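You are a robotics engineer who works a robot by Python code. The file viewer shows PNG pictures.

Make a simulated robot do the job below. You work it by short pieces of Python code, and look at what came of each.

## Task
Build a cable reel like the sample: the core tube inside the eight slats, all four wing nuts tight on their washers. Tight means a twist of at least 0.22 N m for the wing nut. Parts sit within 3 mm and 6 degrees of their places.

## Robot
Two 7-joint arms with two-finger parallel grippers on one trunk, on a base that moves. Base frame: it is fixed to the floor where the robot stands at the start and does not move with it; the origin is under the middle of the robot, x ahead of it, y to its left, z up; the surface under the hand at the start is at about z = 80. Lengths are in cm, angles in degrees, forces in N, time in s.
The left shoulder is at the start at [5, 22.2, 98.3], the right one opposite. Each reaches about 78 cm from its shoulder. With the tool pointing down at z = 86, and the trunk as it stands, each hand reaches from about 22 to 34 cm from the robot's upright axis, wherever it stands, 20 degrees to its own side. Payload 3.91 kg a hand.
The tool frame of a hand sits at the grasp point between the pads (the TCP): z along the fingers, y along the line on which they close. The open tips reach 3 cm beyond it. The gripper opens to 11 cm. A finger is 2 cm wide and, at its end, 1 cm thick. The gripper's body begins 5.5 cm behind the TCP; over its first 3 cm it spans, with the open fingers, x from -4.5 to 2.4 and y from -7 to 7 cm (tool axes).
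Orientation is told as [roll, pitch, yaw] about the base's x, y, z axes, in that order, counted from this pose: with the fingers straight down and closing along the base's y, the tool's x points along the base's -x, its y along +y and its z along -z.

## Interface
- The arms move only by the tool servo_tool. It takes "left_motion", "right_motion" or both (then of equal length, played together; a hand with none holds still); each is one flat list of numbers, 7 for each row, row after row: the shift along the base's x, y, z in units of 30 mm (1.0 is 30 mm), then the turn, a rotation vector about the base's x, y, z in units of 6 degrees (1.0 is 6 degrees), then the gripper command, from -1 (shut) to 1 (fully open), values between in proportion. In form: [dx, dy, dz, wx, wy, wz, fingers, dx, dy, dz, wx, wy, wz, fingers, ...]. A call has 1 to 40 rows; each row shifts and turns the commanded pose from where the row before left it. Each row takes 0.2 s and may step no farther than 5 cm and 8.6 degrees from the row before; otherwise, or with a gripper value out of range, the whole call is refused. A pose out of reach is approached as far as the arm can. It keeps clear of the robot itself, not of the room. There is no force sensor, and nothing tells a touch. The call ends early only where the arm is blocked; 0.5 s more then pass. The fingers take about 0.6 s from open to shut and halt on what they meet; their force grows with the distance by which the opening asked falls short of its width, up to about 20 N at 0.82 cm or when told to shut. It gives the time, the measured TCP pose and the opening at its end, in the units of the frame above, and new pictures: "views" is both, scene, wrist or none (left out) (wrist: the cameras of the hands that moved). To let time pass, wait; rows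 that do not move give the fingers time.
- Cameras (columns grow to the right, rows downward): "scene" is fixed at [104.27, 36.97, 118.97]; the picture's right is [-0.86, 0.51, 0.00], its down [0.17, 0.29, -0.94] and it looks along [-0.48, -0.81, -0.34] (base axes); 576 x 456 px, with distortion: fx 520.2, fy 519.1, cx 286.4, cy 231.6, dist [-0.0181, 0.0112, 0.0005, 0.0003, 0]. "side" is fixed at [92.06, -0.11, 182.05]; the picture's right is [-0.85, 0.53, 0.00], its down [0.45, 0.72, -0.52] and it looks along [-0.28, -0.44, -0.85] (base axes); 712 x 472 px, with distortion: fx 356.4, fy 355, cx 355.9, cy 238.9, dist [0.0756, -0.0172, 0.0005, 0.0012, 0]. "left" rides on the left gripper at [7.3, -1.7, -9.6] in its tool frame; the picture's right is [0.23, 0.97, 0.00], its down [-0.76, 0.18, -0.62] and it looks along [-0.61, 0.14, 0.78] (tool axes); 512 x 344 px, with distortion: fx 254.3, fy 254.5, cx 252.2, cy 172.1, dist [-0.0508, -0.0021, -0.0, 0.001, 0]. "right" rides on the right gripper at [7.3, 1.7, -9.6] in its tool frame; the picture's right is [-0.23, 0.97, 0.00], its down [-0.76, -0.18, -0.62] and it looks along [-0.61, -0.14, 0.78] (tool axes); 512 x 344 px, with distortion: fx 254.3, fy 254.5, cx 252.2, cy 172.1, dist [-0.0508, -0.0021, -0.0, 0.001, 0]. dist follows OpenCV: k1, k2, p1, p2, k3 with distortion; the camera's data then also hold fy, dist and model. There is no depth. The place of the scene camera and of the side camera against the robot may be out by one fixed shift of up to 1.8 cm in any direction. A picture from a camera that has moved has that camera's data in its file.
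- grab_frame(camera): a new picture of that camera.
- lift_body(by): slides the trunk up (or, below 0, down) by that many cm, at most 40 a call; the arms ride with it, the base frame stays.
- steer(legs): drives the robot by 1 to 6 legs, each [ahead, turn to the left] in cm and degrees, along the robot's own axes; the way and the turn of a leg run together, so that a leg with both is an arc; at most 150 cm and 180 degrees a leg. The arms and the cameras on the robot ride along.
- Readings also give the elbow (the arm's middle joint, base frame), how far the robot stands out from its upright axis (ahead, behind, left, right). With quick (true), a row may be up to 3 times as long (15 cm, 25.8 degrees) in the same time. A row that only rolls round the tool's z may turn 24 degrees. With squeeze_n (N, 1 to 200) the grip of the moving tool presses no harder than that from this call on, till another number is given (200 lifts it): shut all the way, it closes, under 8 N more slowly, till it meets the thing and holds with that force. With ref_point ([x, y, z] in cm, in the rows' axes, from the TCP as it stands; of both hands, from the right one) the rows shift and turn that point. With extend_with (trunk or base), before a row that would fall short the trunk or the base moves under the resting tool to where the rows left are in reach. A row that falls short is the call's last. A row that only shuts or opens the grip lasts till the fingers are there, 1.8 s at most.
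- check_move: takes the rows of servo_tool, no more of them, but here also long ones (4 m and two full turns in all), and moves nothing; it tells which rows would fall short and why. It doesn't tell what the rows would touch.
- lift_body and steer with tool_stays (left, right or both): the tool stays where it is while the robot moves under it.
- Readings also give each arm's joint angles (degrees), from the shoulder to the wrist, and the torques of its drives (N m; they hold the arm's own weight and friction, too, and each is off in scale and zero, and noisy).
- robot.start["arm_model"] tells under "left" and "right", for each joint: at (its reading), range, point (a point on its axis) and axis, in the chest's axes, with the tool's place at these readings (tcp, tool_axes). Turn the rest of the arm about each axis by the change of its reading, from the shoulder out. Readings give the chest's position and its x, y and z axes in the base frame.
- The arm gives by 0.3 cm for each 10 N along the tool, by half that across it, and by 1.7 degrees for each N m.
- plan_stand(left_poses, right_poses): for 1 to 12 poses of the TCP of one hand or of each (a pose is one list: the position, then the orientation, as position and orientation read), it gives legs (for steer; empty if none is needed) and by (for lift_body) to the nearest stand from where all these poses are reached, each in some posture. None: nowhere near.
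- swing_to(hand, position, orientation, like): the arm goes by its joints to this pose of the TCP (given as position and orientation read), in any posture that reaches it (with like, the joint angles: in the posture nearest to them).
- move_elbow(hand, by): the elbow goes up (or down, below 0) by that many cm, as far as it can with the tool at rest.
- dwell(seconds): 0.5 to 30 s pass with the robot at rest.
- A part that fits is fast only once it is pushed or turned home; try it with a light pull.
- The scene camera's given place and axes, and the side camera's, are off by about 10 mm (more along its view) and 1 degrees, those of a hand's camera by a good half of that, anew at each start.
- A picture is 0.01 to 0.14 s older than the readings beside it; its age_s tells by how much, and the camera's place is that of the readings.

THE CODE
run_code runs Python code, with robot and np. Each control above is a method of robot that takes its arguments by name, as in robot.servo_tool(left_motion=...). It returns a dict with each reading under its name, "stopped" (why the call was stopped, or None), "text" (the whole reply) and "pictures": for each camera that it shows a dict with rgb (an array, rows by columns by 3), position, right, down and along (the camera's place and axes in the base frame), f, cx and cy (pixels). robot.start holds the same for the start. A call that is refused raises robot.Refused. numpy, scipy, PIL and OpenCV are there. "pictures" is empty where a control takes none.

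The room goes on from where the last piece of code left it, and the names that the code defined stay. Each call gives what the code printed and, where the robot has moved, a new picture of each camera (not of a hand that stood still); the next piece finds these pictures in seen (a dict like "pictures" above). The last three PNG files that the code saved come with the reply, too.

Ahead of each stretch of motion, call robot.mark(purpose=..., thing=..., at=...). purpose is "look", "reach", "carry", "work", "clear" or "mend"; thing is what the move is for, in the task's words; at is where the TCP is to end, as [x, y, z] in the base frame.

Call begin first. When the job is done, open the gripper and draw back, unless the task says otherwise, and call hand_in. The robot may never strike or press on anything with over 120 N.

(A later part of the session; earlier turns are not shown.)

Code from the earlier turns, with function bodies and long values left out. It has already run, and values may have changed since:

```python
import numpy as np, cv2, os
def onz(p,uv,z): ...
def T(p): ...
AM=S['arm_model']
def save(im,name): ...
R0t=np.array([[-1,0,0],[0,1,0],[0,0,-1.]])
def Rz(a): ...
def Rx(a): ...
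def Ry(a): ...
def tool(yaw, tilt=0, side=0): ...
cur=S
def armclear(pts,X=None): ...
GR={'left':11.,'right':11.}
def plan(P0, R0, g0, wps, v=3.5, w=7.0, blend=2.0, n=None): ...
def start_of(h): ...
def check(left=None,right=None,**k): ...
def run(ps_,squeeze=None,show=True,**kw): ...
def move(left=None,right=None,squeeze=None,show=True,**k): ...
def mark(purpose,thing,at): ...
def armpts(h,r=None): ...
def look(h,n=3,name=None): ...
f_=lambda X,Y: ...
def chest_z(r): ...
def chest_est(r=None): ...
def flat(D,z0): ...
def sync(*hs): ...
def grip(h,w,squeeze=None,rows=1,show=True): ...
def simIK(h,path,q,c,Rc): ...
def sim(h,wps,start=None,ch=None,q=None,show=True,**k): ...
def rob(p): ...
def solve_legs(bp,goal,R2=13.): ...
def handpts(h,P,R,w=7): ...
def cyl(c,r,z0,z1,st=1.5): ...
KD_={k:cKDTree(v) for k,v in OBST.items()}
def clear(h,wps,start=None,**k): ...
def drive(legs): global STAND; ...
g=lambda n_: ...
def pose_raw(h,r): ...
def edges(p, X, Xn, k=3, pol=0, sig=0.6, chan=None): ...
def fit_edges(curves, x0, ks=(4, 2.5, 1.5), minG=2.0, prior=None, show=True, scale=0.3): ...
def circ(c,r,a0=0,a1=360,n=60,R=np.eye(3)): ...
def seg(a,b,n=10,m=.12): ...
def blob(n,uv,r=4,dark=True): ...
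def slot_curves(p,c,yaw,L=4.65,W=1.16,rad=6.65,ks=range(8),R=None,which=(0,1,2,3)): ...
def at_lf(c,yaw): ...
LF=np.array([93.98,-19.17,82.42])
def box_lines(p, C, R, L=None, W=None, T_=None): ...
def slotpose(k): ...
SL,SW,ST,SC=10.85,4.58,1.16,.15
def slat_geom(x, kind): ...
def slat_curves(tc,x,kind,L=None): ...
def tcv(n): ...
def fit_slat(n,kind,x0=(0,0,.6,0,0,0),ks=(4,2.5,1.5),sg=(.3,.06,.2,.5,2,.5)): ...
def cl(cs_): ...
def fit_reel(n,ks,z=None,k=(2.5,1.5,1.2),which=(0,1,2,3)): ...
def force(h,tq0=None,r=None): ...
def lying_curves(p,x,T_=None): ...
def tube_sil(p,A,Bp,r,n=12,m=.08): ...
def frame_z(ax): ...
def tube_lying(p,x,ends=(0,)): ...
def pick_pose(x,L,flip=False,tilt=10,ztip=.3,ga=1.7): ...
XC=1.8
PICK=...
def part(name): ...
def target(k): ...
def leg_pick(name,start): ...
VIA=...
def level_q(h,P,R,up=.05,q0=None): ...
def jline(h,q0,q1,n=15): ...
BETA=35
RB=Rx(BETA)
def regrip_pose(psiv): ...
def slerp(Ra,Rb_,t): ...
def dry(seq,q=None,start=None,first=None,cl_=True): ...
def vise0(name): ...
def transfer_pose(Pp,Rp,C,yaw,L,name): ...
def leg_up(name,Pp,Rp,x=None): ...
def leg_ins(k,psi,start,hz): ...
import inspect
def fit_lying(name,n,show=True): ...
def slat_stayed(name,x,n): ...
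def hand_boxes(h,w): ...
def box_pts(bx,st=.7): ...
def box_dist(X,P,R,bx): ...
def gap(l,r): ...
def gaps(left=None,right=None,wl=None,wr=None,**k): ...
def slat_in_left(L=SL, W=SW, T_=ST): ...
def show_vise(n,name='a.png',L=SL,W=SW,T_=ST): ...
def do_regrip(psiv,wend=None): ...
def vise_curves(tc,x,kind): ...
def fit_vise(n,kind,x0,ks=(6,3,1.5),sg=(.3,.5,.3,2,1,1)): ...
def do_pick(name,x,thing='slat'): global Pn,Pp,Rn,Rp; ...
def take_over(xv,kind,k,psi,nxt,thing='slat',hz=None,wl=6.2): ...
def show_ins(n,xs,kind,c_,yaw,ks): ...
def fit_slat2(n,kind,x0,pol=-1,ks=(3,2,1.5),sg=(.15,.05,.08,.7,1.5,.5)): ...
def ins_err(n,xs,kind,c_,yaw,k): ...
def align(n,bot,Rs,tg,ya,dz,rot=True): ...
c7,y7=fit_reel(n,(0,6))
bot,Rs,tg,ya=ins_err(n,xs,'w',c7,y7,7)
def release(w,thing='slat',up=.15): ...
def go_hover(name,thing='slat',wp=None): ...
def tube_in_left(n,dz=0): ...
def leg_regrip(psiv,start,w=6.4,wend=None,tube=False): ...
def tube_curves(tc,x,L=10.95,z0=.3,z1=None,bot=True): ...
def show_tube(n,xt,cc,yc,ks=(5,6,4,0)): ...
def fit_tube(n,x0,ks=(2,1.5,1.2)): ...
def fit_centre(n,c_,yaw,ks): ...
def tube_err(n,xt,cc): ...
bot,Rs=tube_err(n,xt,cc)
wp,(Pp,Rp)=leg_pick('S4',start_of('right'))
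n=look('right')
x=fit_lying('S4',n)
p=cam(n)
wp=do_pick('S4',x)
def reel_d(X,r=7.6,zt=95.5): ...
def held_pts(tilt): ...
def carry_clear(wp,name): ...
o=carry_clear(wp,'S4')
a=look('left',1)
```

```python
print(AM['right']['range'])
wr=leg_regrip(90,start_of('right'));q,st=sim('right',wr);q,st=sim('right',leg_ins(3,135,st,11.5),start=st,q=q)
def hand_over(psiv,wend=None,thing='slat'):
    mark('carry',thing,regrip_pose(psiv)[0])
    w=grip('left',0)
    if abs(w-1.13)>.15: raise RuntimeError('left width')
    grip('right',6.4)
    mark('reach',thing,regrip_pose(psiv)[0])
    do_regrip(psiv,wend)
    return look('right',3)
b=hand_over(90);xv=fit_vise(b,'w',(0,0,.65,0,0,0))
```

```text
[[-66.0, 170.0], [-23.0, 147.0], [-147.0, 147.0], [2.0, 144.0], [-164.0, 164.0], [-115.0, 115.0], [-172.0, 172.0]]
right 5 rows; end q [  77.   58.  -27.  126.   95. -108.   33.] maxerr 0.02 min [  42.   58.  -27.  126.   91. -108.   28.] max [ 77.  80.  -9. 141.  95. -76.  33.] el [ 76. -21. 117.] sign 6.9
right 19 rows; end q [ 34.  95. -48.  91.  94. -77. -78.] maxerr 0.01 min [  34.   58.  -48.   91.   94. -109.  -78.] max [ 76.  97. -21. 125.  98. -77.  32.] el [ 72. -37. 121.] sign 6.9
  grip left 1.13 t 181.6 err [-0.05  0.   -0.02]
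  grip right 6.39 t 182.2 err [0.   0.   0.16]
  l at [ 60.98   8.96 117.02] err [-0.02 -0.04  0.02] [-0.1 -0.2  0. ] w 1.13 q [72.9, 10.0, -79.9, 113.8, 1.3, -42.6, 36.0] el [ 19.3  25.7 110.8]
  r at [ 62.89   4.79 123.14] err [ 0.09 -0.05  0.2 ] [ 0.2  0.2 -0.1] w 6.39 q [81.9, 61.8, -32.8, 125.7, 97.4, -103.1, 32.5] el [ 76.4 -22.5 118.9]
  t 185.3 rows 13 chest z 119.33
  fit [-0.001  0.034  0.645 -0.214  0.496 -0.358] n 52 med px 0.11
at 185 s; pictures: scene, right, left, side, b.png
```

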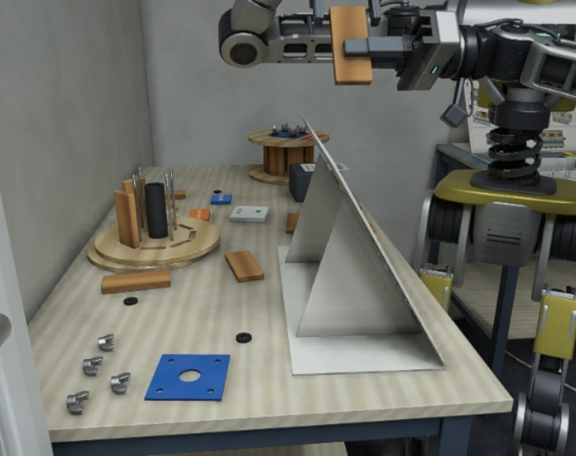

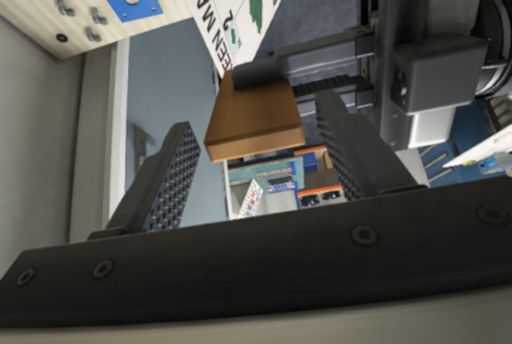

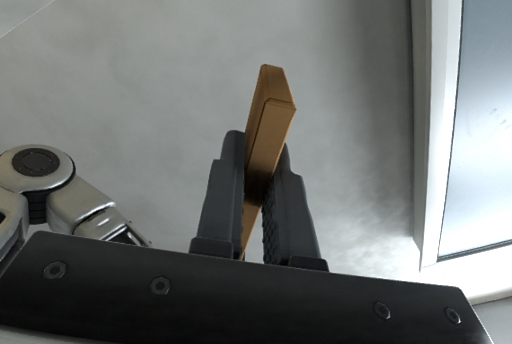

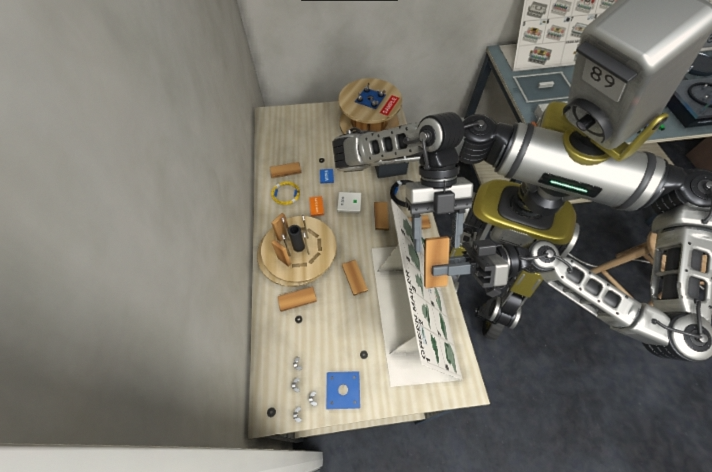

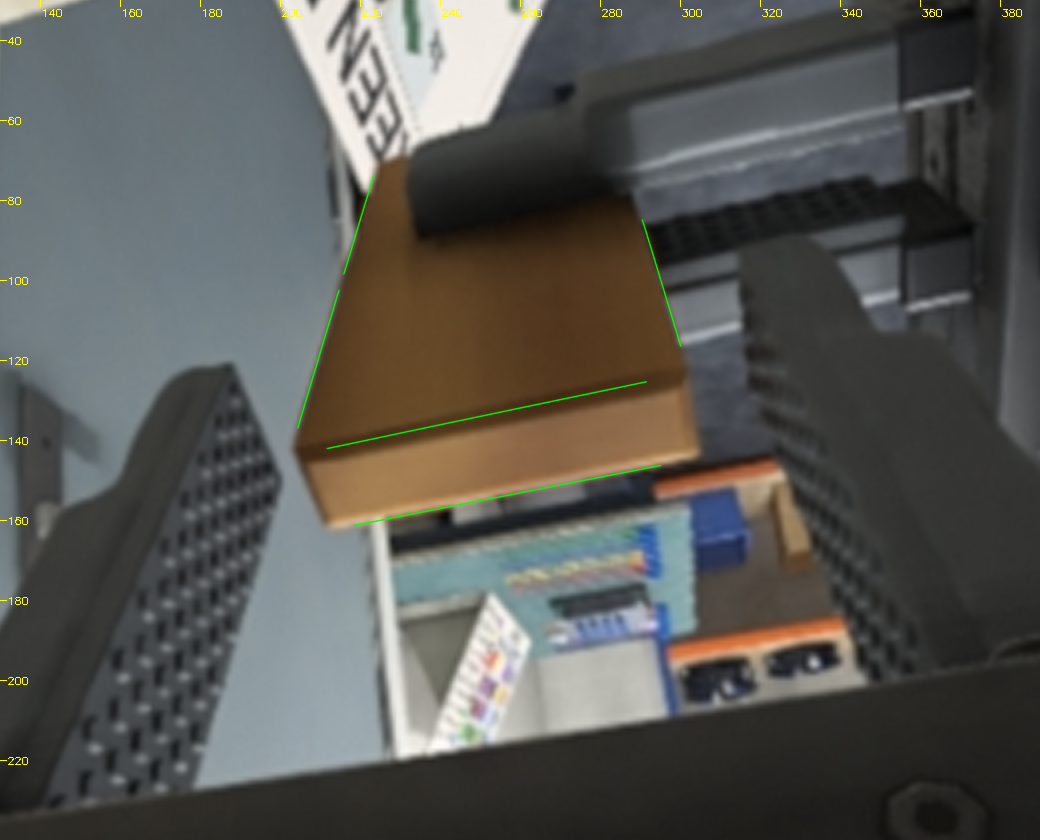

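```python
def leg_ins(k,psi,start,hz):
    P,R=start;c_=target(k);y0=np.degrees(np.arctan2((RB.T@R)[1,1],(RB.T@R)[0,1]))-90;y0=(y0+90)%360-90
    f=lambda t,b:Rx(BETA*b)@tool(y0+(psi-y0)*t)
    return [(P+[4.5,0,0],R,None,.7),([81,-2,119],f(.3,.65),None),(np.r_[c_[:2]+[-2.5,2],111],f(.85,.12),None),(c_+[0,0,hz+13.9],f(1,0),None),(c_+[0,0,hz+3],None,None,.85),(c_+[0,0,hz+.9],None,None,.5)]
def measure_ins(kind,k,xs,ks,pol=-1,kk=(2.5,1.5,1.2)):
    global n,bot,Rs,tg,ya,c7,y7
    n=look('right',3);xs=fit_slat2(n,kind,xs,pol=pol,ks=kk);c7,y7=fit_reel(n,ks)
    show_ins(n,xs,kind,c7,y7,ks);bot,Rs,tg,ya=ins_err(n,xs,kind,c7,y7,k);return xs
ps=take_over(xv,'w',3,135,'S2')
run(ps)
xs=measure_ins('w',3,(xv[0],0,xv[2],.3,xv[4],0),(2,4))
```

```text
grip right 4.52 t 186.2 err [ 0.13 -0.05  0.18]
  grip left 6.2 t 187.2 err [-0.03  0.04  0.  ]
  r at [ 89.37 -14.49  94.98] err [ 0.14 -0.01  0.24] [-0.   0.1 -0.2] w 4.52 q [42.3, 93.8, -55.1, 90.5, 92.8, -77.3, -77.6] el [ 72.7 -37.1 120.1]
  l at [ 60.99   9.08 117.03] err [-0.01  0.08  0.03] [ 0.2  0.1 -0.1] w 6.2 q [106.9, 7.6, -108.8, 113.7, -12.7, -45.8, -9.7] el [ 20.6  25.6 127.1]
  t 191.5 rows 19 chest z 119.34
  fit [-0.207 -0.035  0.985 -0.432  1.787 -0.03 ] n 54 med px 0.16
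  fit [ 93.738 -19.15   -0.479] n 45 med px 0.07
  bottom-slot: radial,tangential,z [-0.346 -0.099  0.801] yaw err 0.28 axis lean [ 1.77 -0.48]
at 191 s; pictures: scene, right, left, side, a.png
```

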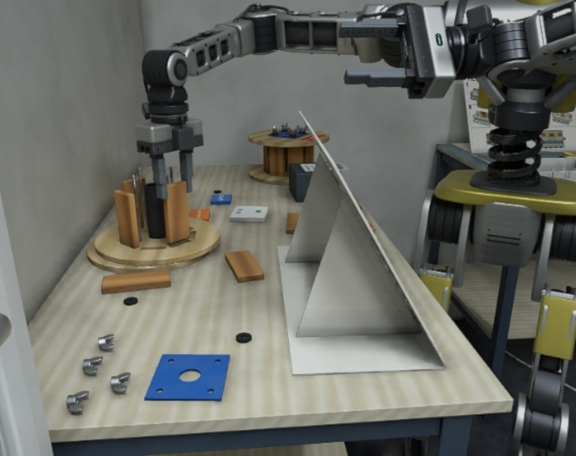

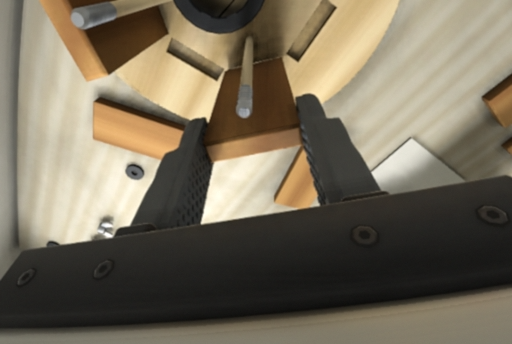

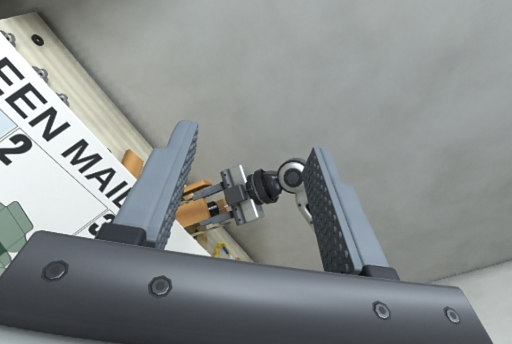

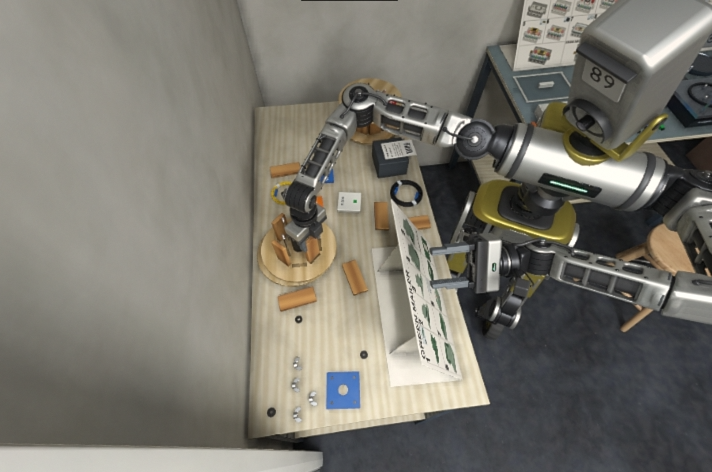

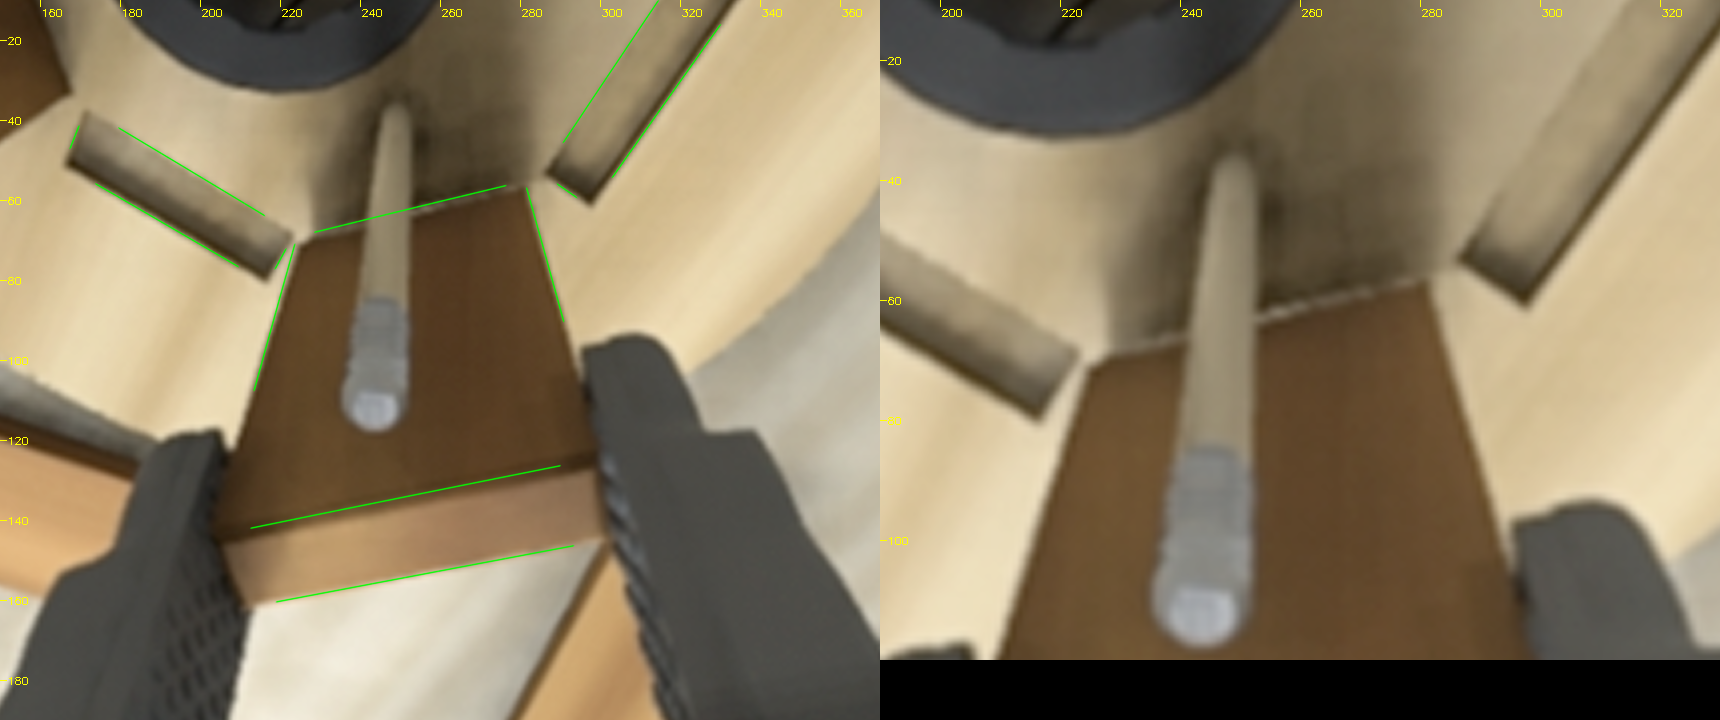

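```python
def fit_slat2(n,kind,x0,pol=-1,ks=(3,2,1.5),sg=(.1,.04,.02,.7,1.,.5)):
    tc=tcv(n);x0=np.array(x0,float)
    def cv_(x):
        cs=slat_curves(tc,x,kind);cs[2]=(*cs[2],pol);return cs
    return fit_edges(cv_,x0,ks,prior=lambda y:(y-x0)/np.array(sg)*1.5)
xs=fit_slat2(n,'w',(xv[0],0,xv[2],.3,xv[4],0),pol=1)
show_ins(n,xs,'w',c7,y7,(2,3,4));bot,Rs,tg,ya=ins_err(n,xs,'w',c7,y7,3)
```

```text
fit [-0.075 -0.036  0.804 -0.445  0.504 -0.121] n 60 med px 0.11
  bottom-slot: radial,tangential,z [-0.235 -0.098  0.978] yaw err 0.37 axis lean [ 0.49 -0.49]
at 191 s; pictures: a.png
```

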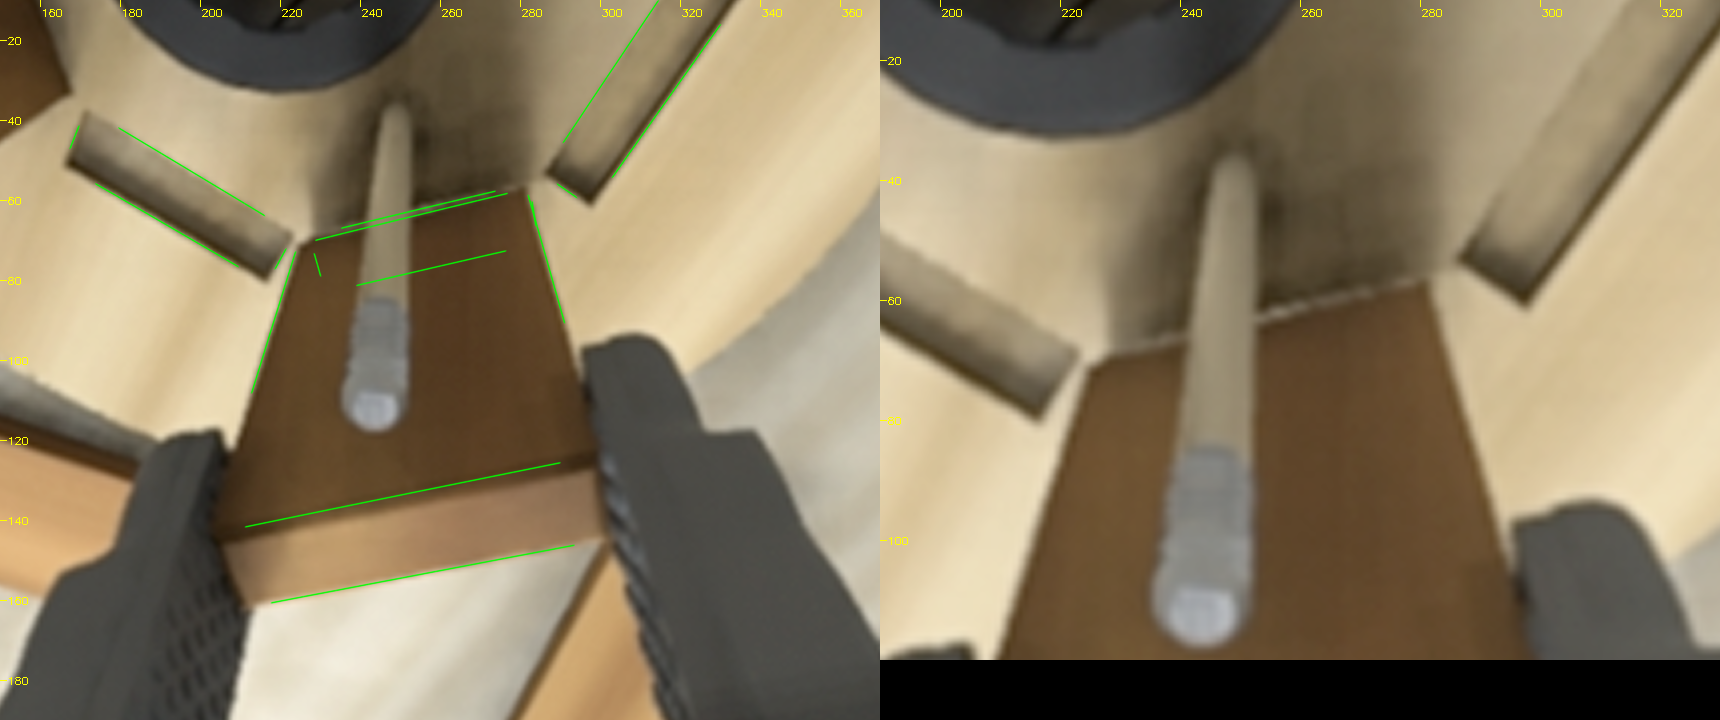

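```python
Pd,Rd=align(n,bot,Rs,tg,ya,.25,rot=False);Rd=Rz(-ya)@Rd
mark('carry','slat',Pd-[0,0,.9])
move(right=[(Pd,Rd,None,.2)],blend=1)
tq0=np.array(cur['right_joint torques'])
xs=measure_ins('w',3,xs,(2,4),pol=0,kk=(1.2,1.))
```

```text
r at [ 89.1  -14.43  94.31] err [ 0.09 -0.05  0.29] [-0.1  0.   0.1] w 4.52 q [41.7, 93.7, -55.8, 91.0, 92.6, -76.0, -77.0] el [ 72.7 -37.1 120.1]
  t 192.4 rows 3 chest z 119.34
  fit [-0.08  -0.047  0.808 -0.584  0.654 -0.249] n 54 med px 0.09
  fit [ 93.737 -19.178  -0.475] n 44 med px 0.08
  bottom-slot: radial,tangential,z [-0.012  0.06   0.3  ] yaw err 0.46 axis lean [ 0.67 -0.65]
at 192 s; pictures: scene, right, side, a.png
```

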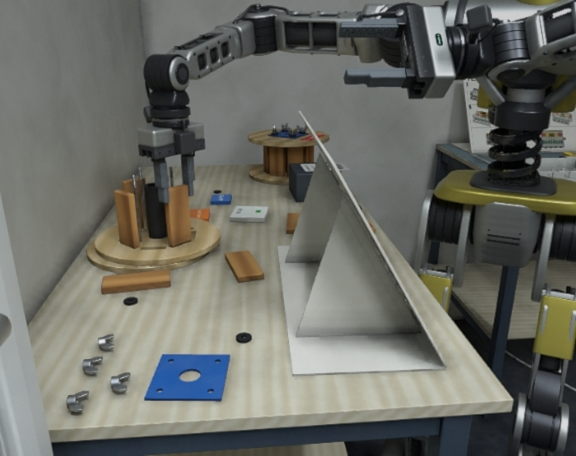

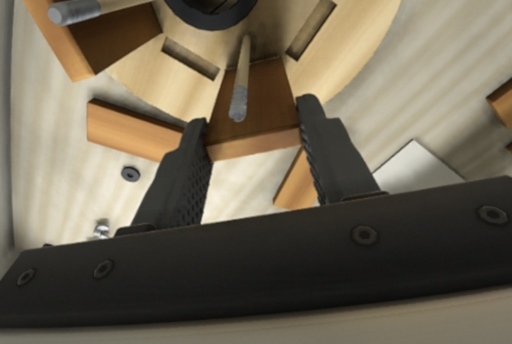

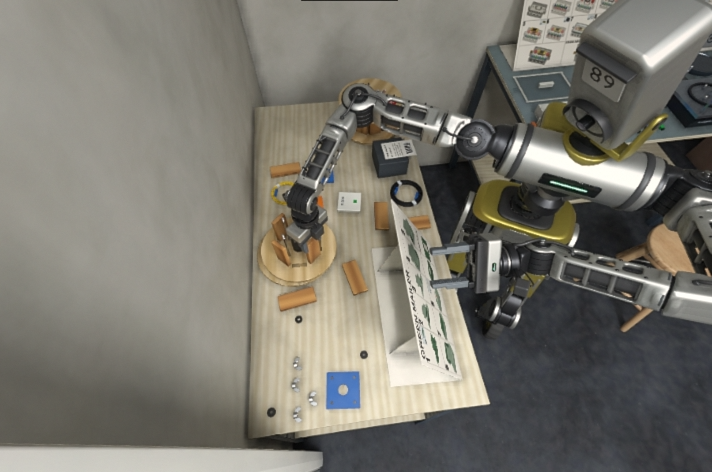

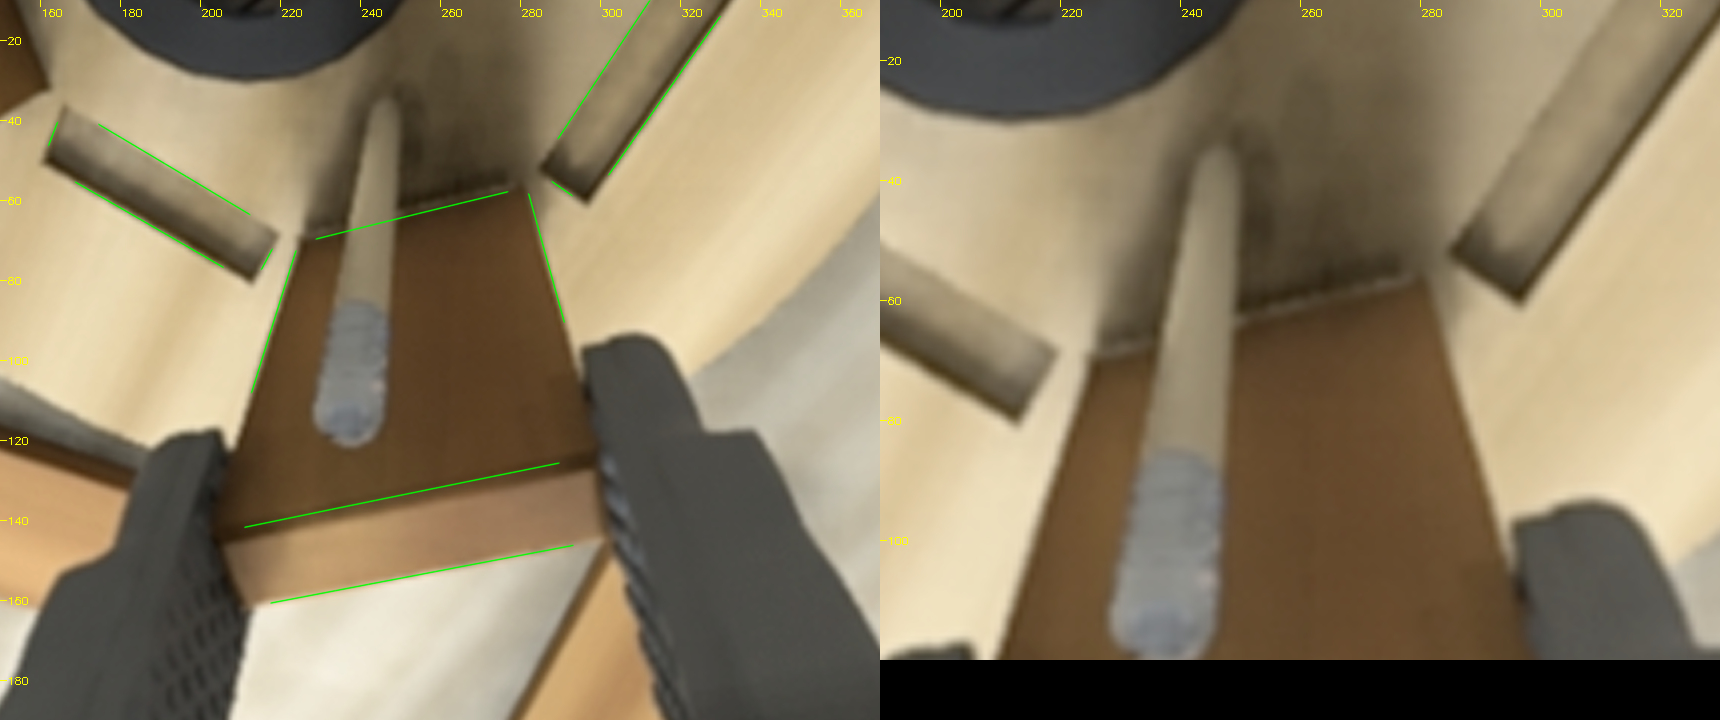

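```python
def seat(kind,k,xs,ks,depth=.78):
    Pd,Rd=align(n,bot,Rs,tg,ya,.18,rot=False)
    mark('work','slat',Pd-[0,0,.9])
    move(right=[(Pd,Rd,None,.05),(Pd-[0,0,.18+depth],Rd,None,.1)],blend=1)
    print(force('right',tq0)[0])
    n2=look('right',3);c_,y_=fit_reel(n2,ks);show_ins(n2,xs,kind,c_,y_,ks);b_=ins_err(n2,xs,kind,c_,y_,k)[0];return b_[2]-LF[2]
d=seat('w',3,xs,(2,4))
```

```text
r at [ 89.18 -14.38  93.46] err [ 0.14 -0.05  0.52] [-0.  -0.1  0.1] w 4.52 q [41.0, 93.1, -56.3, 90.5, 92.2, -74.7, -77.0] el [ 72.8 -36.8 119.8]
  t 193.7 rows 5 chest z 119.21
[ 0.2 -0.5  6.1]
  fit [ 93.807 -19.165  -0.333] n 44 med px 0.08
  bottom-slot: radial,tangential,z [-0.001 -0.018 -0.552] yaw err 0.31 axis lean [ 0.73 -0.53]
at 194 s; pictures: scene, right, side, a.png
```

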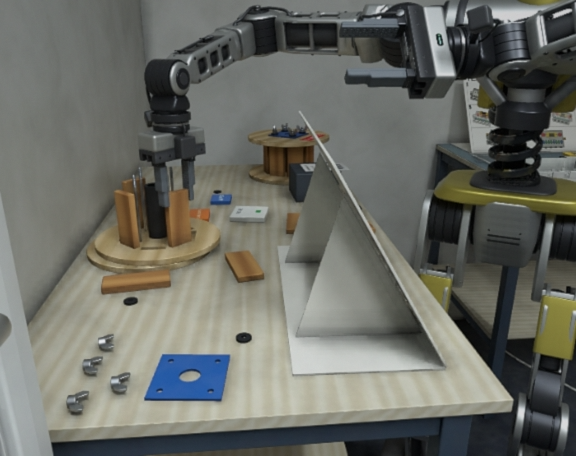

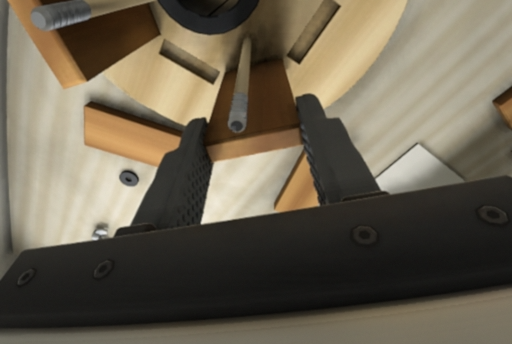

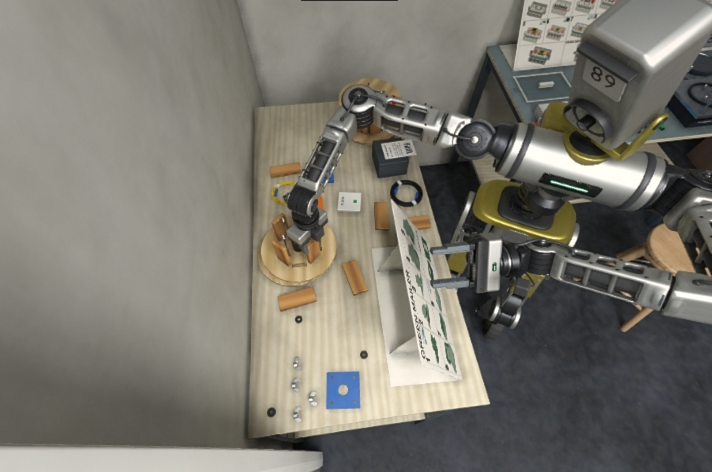

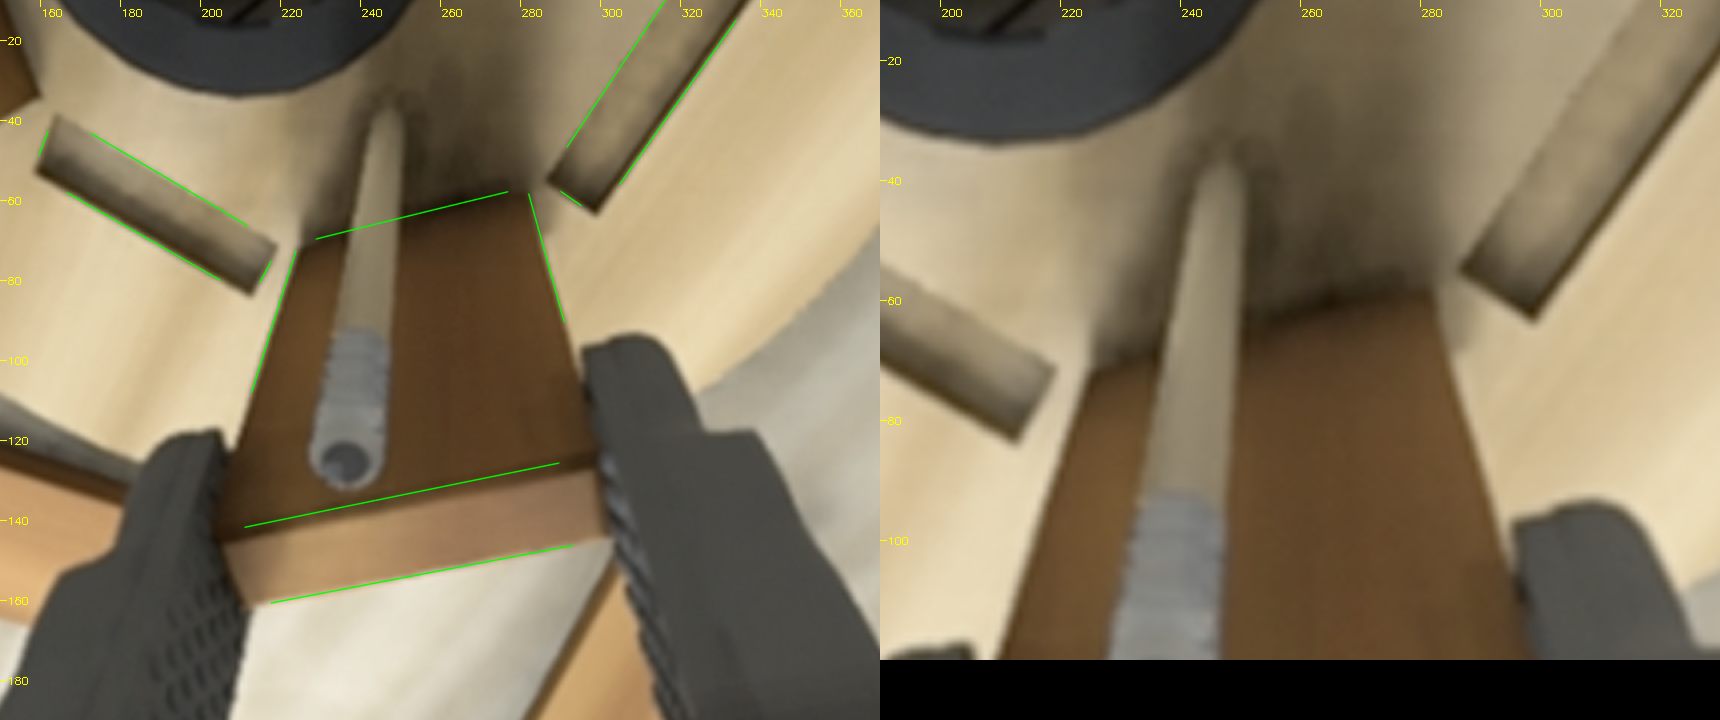

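```python
def to_hover(name,w=5.8,h=5,go=True,minsign=2.5):
    global Pp,Rp
    sync('right')
    wp,(Pp,Rp)=leg_pick(name,start_of('right'))
    wp=[wp[0]]+[(a[0],a[1],w) for a in wp[1:-1]]+[(Pp+[0,0,h],Rp,w)]
    c_=clear('right',wp);q,st=sim('right',wp+[(Pp,Rp,None)]);r=check(right=wp)
    path=plan(*start_of('right'),GR['right'],wp);X=np.vstack([handpts('right',P,R,g) for P,R,g in path[3:]]);print('reel',round(reel_d(X),1))
    if not go: return wp
    assert 'every row' in r['text']
    mark('reach','slat',Pp);move(right=wp);print('sign',armclear(armpts('right')))
    return fit_lying(name,look('right'))
release(5.8,up=.2)
wp=to_hover('S2',5.7,go=False)
```

```text
grip right 5.82 t 195.0 err [ 0.07 -0.02  0.11]
right {'sign': 10.5, 'dbox': 8.4, 'sample': 18.7, 'wall': 13.0, 'zmin': 85.1}
right 22 rows; end q [  59.  129. -128.  131.   56.  -27.   -9.] maxerr 0.02 min [  41.   93. -128.   91.   56.  -84.  -77.] max [ 59. 139. -51. 136. 108. -27.  -9.] el [ 60. -48. 127.] sign 11.1
21 rows: every row is in reach
reel 1.2
at 195 s; pictures: scene, right, side
```

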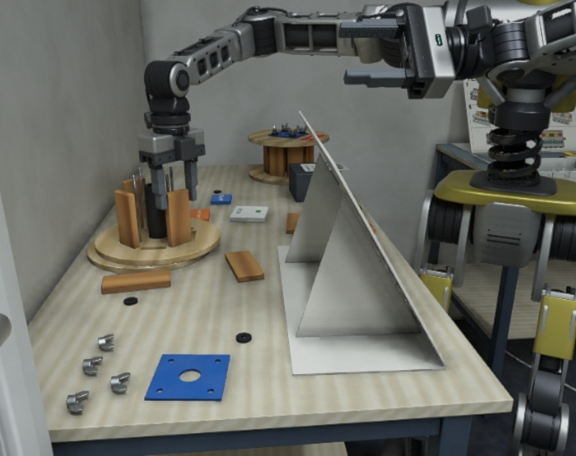

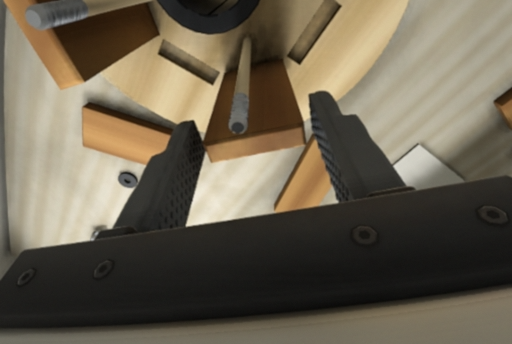

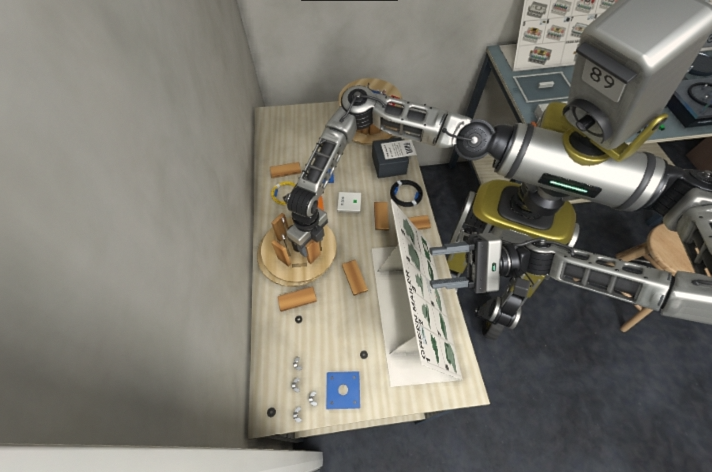

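```python
VIA['S2']=[([77,-28,99.5],(100,4))]
x=to_hover('S2',5.7)
```

```text
right {'sign': 10.4, 'dbox': 8.4, 'sample': 18.7, 'wall': 13.0, 'zmin': 85.1}
right 17 rows; end q [  59.  129. -128.  131.   56.  -28.  -10.] maxerr 0.01 min [  41.   93. -128.   91.   56.  -83.  -77.] max [ 59. 139. -52. 137. 108. -28. -10.] el [ 59. -48. 127.] sign 10.1
15 rows: every row is in reach
reel 1.4
  r at [ 64.9  -32.95  88.33] err [-0.07 -0.    0.11] [ 0.1 -0.2  0.1] w 5.82 q [51.2, 137.5, -116.4, 137.5, 69.3, -28.9, -20.8] el [ 56.7 -47.7 131.7]
  t 198.9 rows 15 chest z 119.38
sign 12.0
  fit [ 65.427 -28.935  83.374] n 39 med px 0.09
[ 65.42062069 -29.00497945  83.43154748] -> [ 65.43 -28.93  83.37]
at 199 s; pictures: scene, right, side, a.png
```

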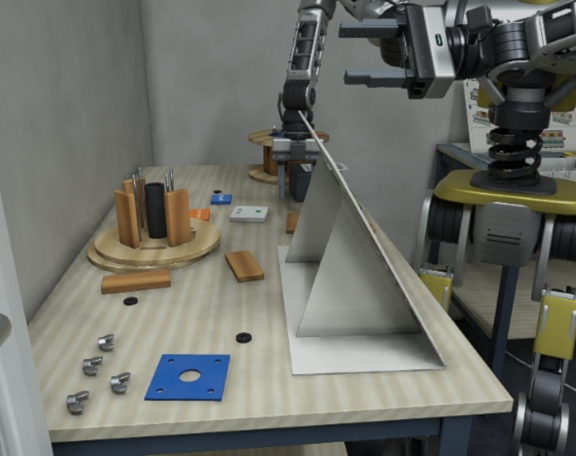

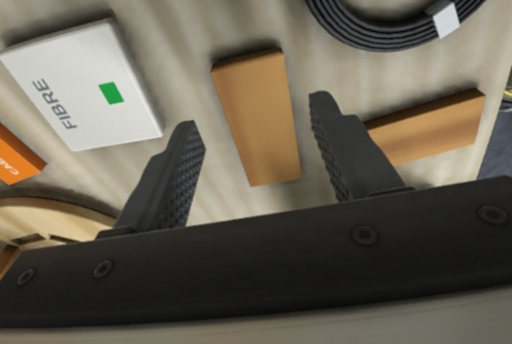

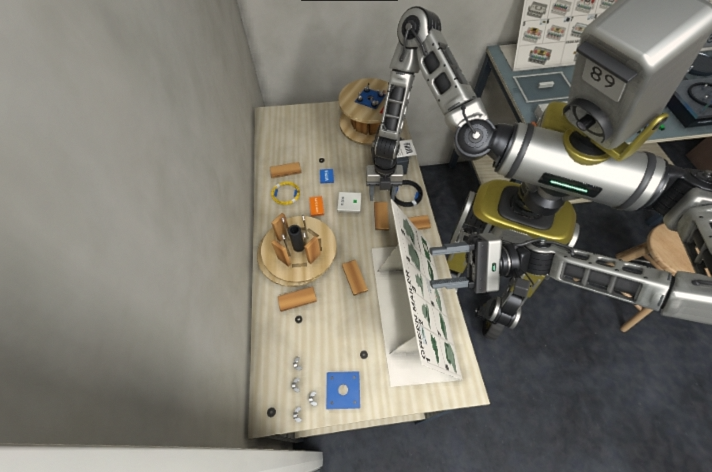

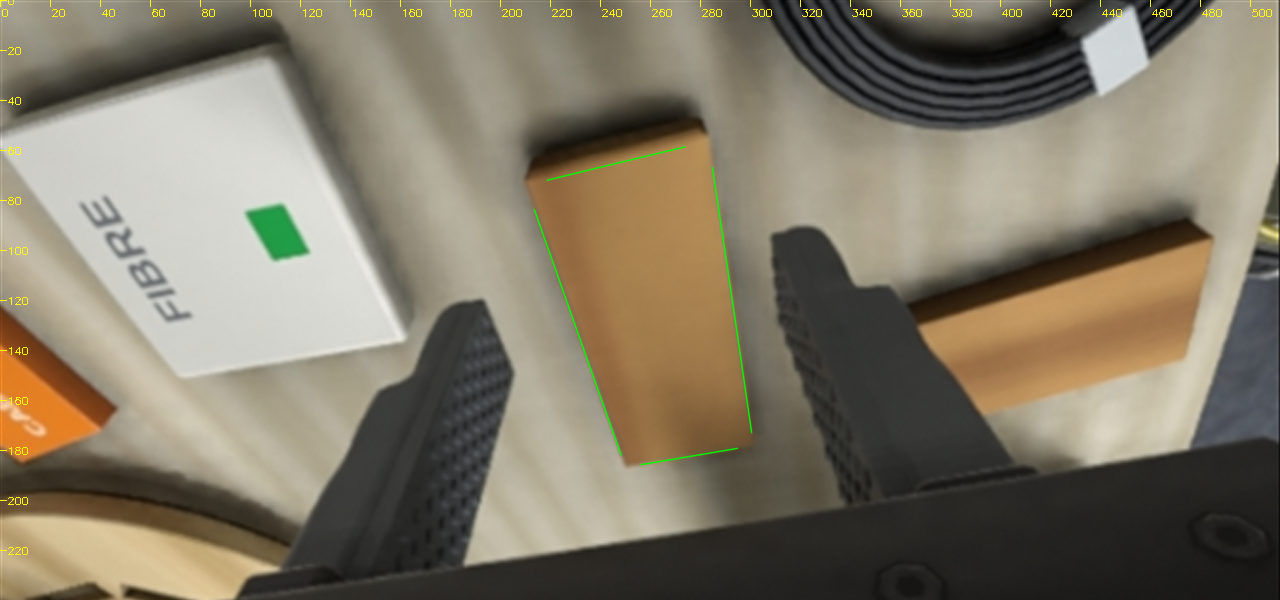

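```python
def prep_carry(name,wp,k,psi,psiv):
    wp=wp+[(Pn,Rn,None,.6)]
    c_=clear('right',wp);q,st=sim('right',wp);q,st=sim('right',leg_regrip(psiv,st),start=st,q=q);sim('right',leg_ins(k,psi,st,11.5),start=st,q=q)
    g_=gaps(right=wp,wr=4.5)[-8:];print(g_);o=carry_clear(wp,name);r=check(right=wp)
    return wp,min(g_)>1 and min(o.values())>1.5 and 'every row' in r['text']
wp=do_pick('S2',x)
wp,ok=prep_carry('S2',wp,5,45,90);print(ok)
```

```text
r at [ 65.   -33.05  83.35] err [-0.04 -0.18  0.13] [ 0.  -0.2  0.2] w 5.82 q [60.5, 129.5, -128.3, 131.2, 56.2, -28.2, -10.9] el [ 59.2 -48.6 127.2]
  t 200.3 rows 5 chest z 119.38
  side edges [(0.3, 17.9), (0.5, 10.5)]
  grip right 4.51 t 201.3 err [-0.05 -0.14  0.12]
right {'sign': 5.8, 'dbox': 4.4, 'sample': 18.5, 'wall': 21.3, 'zmin': 80.8}
right 24 rows; end q [ 22. 109.  -2. 142.  99. -46.  25.] maxerr 0.01 min [  22.  107. -127.  107.   58.  -74.  -41.] max [ 59. 140.  -2. 142. 119. -28.  25.] el [ 70. -38. 129.] sign 9.8
right 5 rows; end q [  5. 124.  24. 126. 126. -56.  15.] maxerr 0.01 min [  5. 110.   0. 126. 102. -56.  15.] max [ 21. 124.  24. 142. 126. -47.  24.] el [ 67. -35. 137.] sign 14.4
right 21 rows; end q [ 34. 109. -63.  93. 106. -62.  -1.] maxerr 0.01 min [  5. 108. -63.  93. 106. -86.  -5.] max [ 39. 123.  23. 125. 126. -57.  13.] el [ 69. -40. 127.] sign 17.4
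[11.7, 9.0, 6.6, 4.2, 3.3, 3.3, 2.4, 2.1]
held {'reel': 7.9, 'sign': 5.6, 'dbox': 11.9, 'sample': 29.1, 'wall': 25.3}
24 rows: every row is in reach
True
at 201 s; pictures: scene, right, side
```

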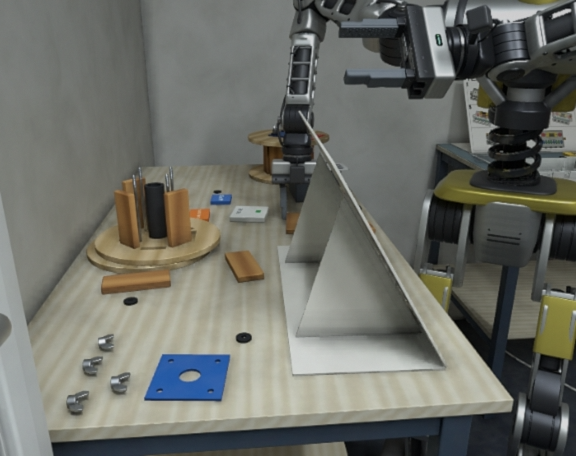

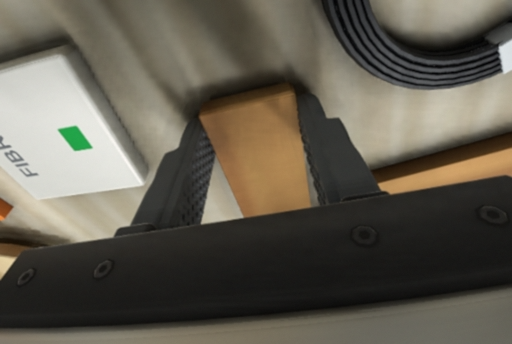

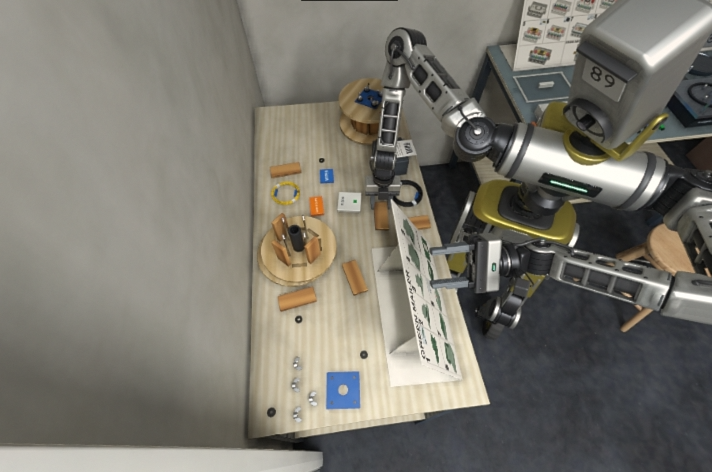

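```python
def vise_offset(n):
    # slat's offset across the left jaws, from its near long face
    tc=tcv(n);x0=np.zeros(2)
    def cv_(x):
        z=XC-SW/2;f=lambda a,b,c_:np.array([a,b+x[0]+a*np.radians(x[1]),c_])
        return [(tc,*seg(f(-3,ST/2,z),f(4,ST/2,z),14)),(tc,*seg(f(-1,-ST/2,z+SW),f(4,-ST/2,z+SW),14))]
    return fit_edges(cv_,x0,(8,3,1.5))
def to_vise(wp,psiv,wend=None):
    mark('carry','slat',Pn);move(right=wp)
    a=look('left',1);save(show_vise(a),'a.png');o=vise_offset(a)
    if abs(o[0])>.35 or abs(o[1])>3: raise RuntimeError('vise offset')
    return hand_over(psiv,wend)
b=to_vise(wp,90);xv=fit_vise(b,'w',(0,0,.65,0,0,0))
```

```text
r at [ 62.89   3.12 115.87] err [ 0.08 -0.13  0.22] [ 0.2 -0.2  0.1] w 4.51 q [23.5, 104.4, -0.9, 142.1, 98.3, -51.1, 25.2] el [ 70.6 -37.8 126.7]
  t 206.7 rows 24 chest z 119.15
  fit [ 0.263 -0.128] n 28 med px 0.08
  grip left 1.14 t 207.4 err [ 0.   -0.01  0.04]
  grip right 6.4 t 208.6 err [ 0.1  -0.07  0.22]
  l at [ 61.     9.02 116.93] err [-0.    0.02 -0.07] [ 0.  -0.3  0. ] w 1.13 q [72.1, 9.9, -79.1, 113.7, 1.7, -42.4, 34.6] el [ 19.1  25.8 110.3]
  r at [ 62.76   4.82 123.  ] err [-0.04 -0.02  0.06] [ 0.2 -0.1  0. ] w 6.4 q [4.7, 123.3, 25.4, 125.9, 125.3, -57.4, 15.2] el [ 67.6 -34.6 136.3]
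  t 211.6 rows 13 chest z 119.17
  fit [-0.008 -0.198  0.453 -1.123  0.706 -0.023] n 51 med px 0.08
at 212 s; pictures: scene, right, left, side, a.png, b.png
```

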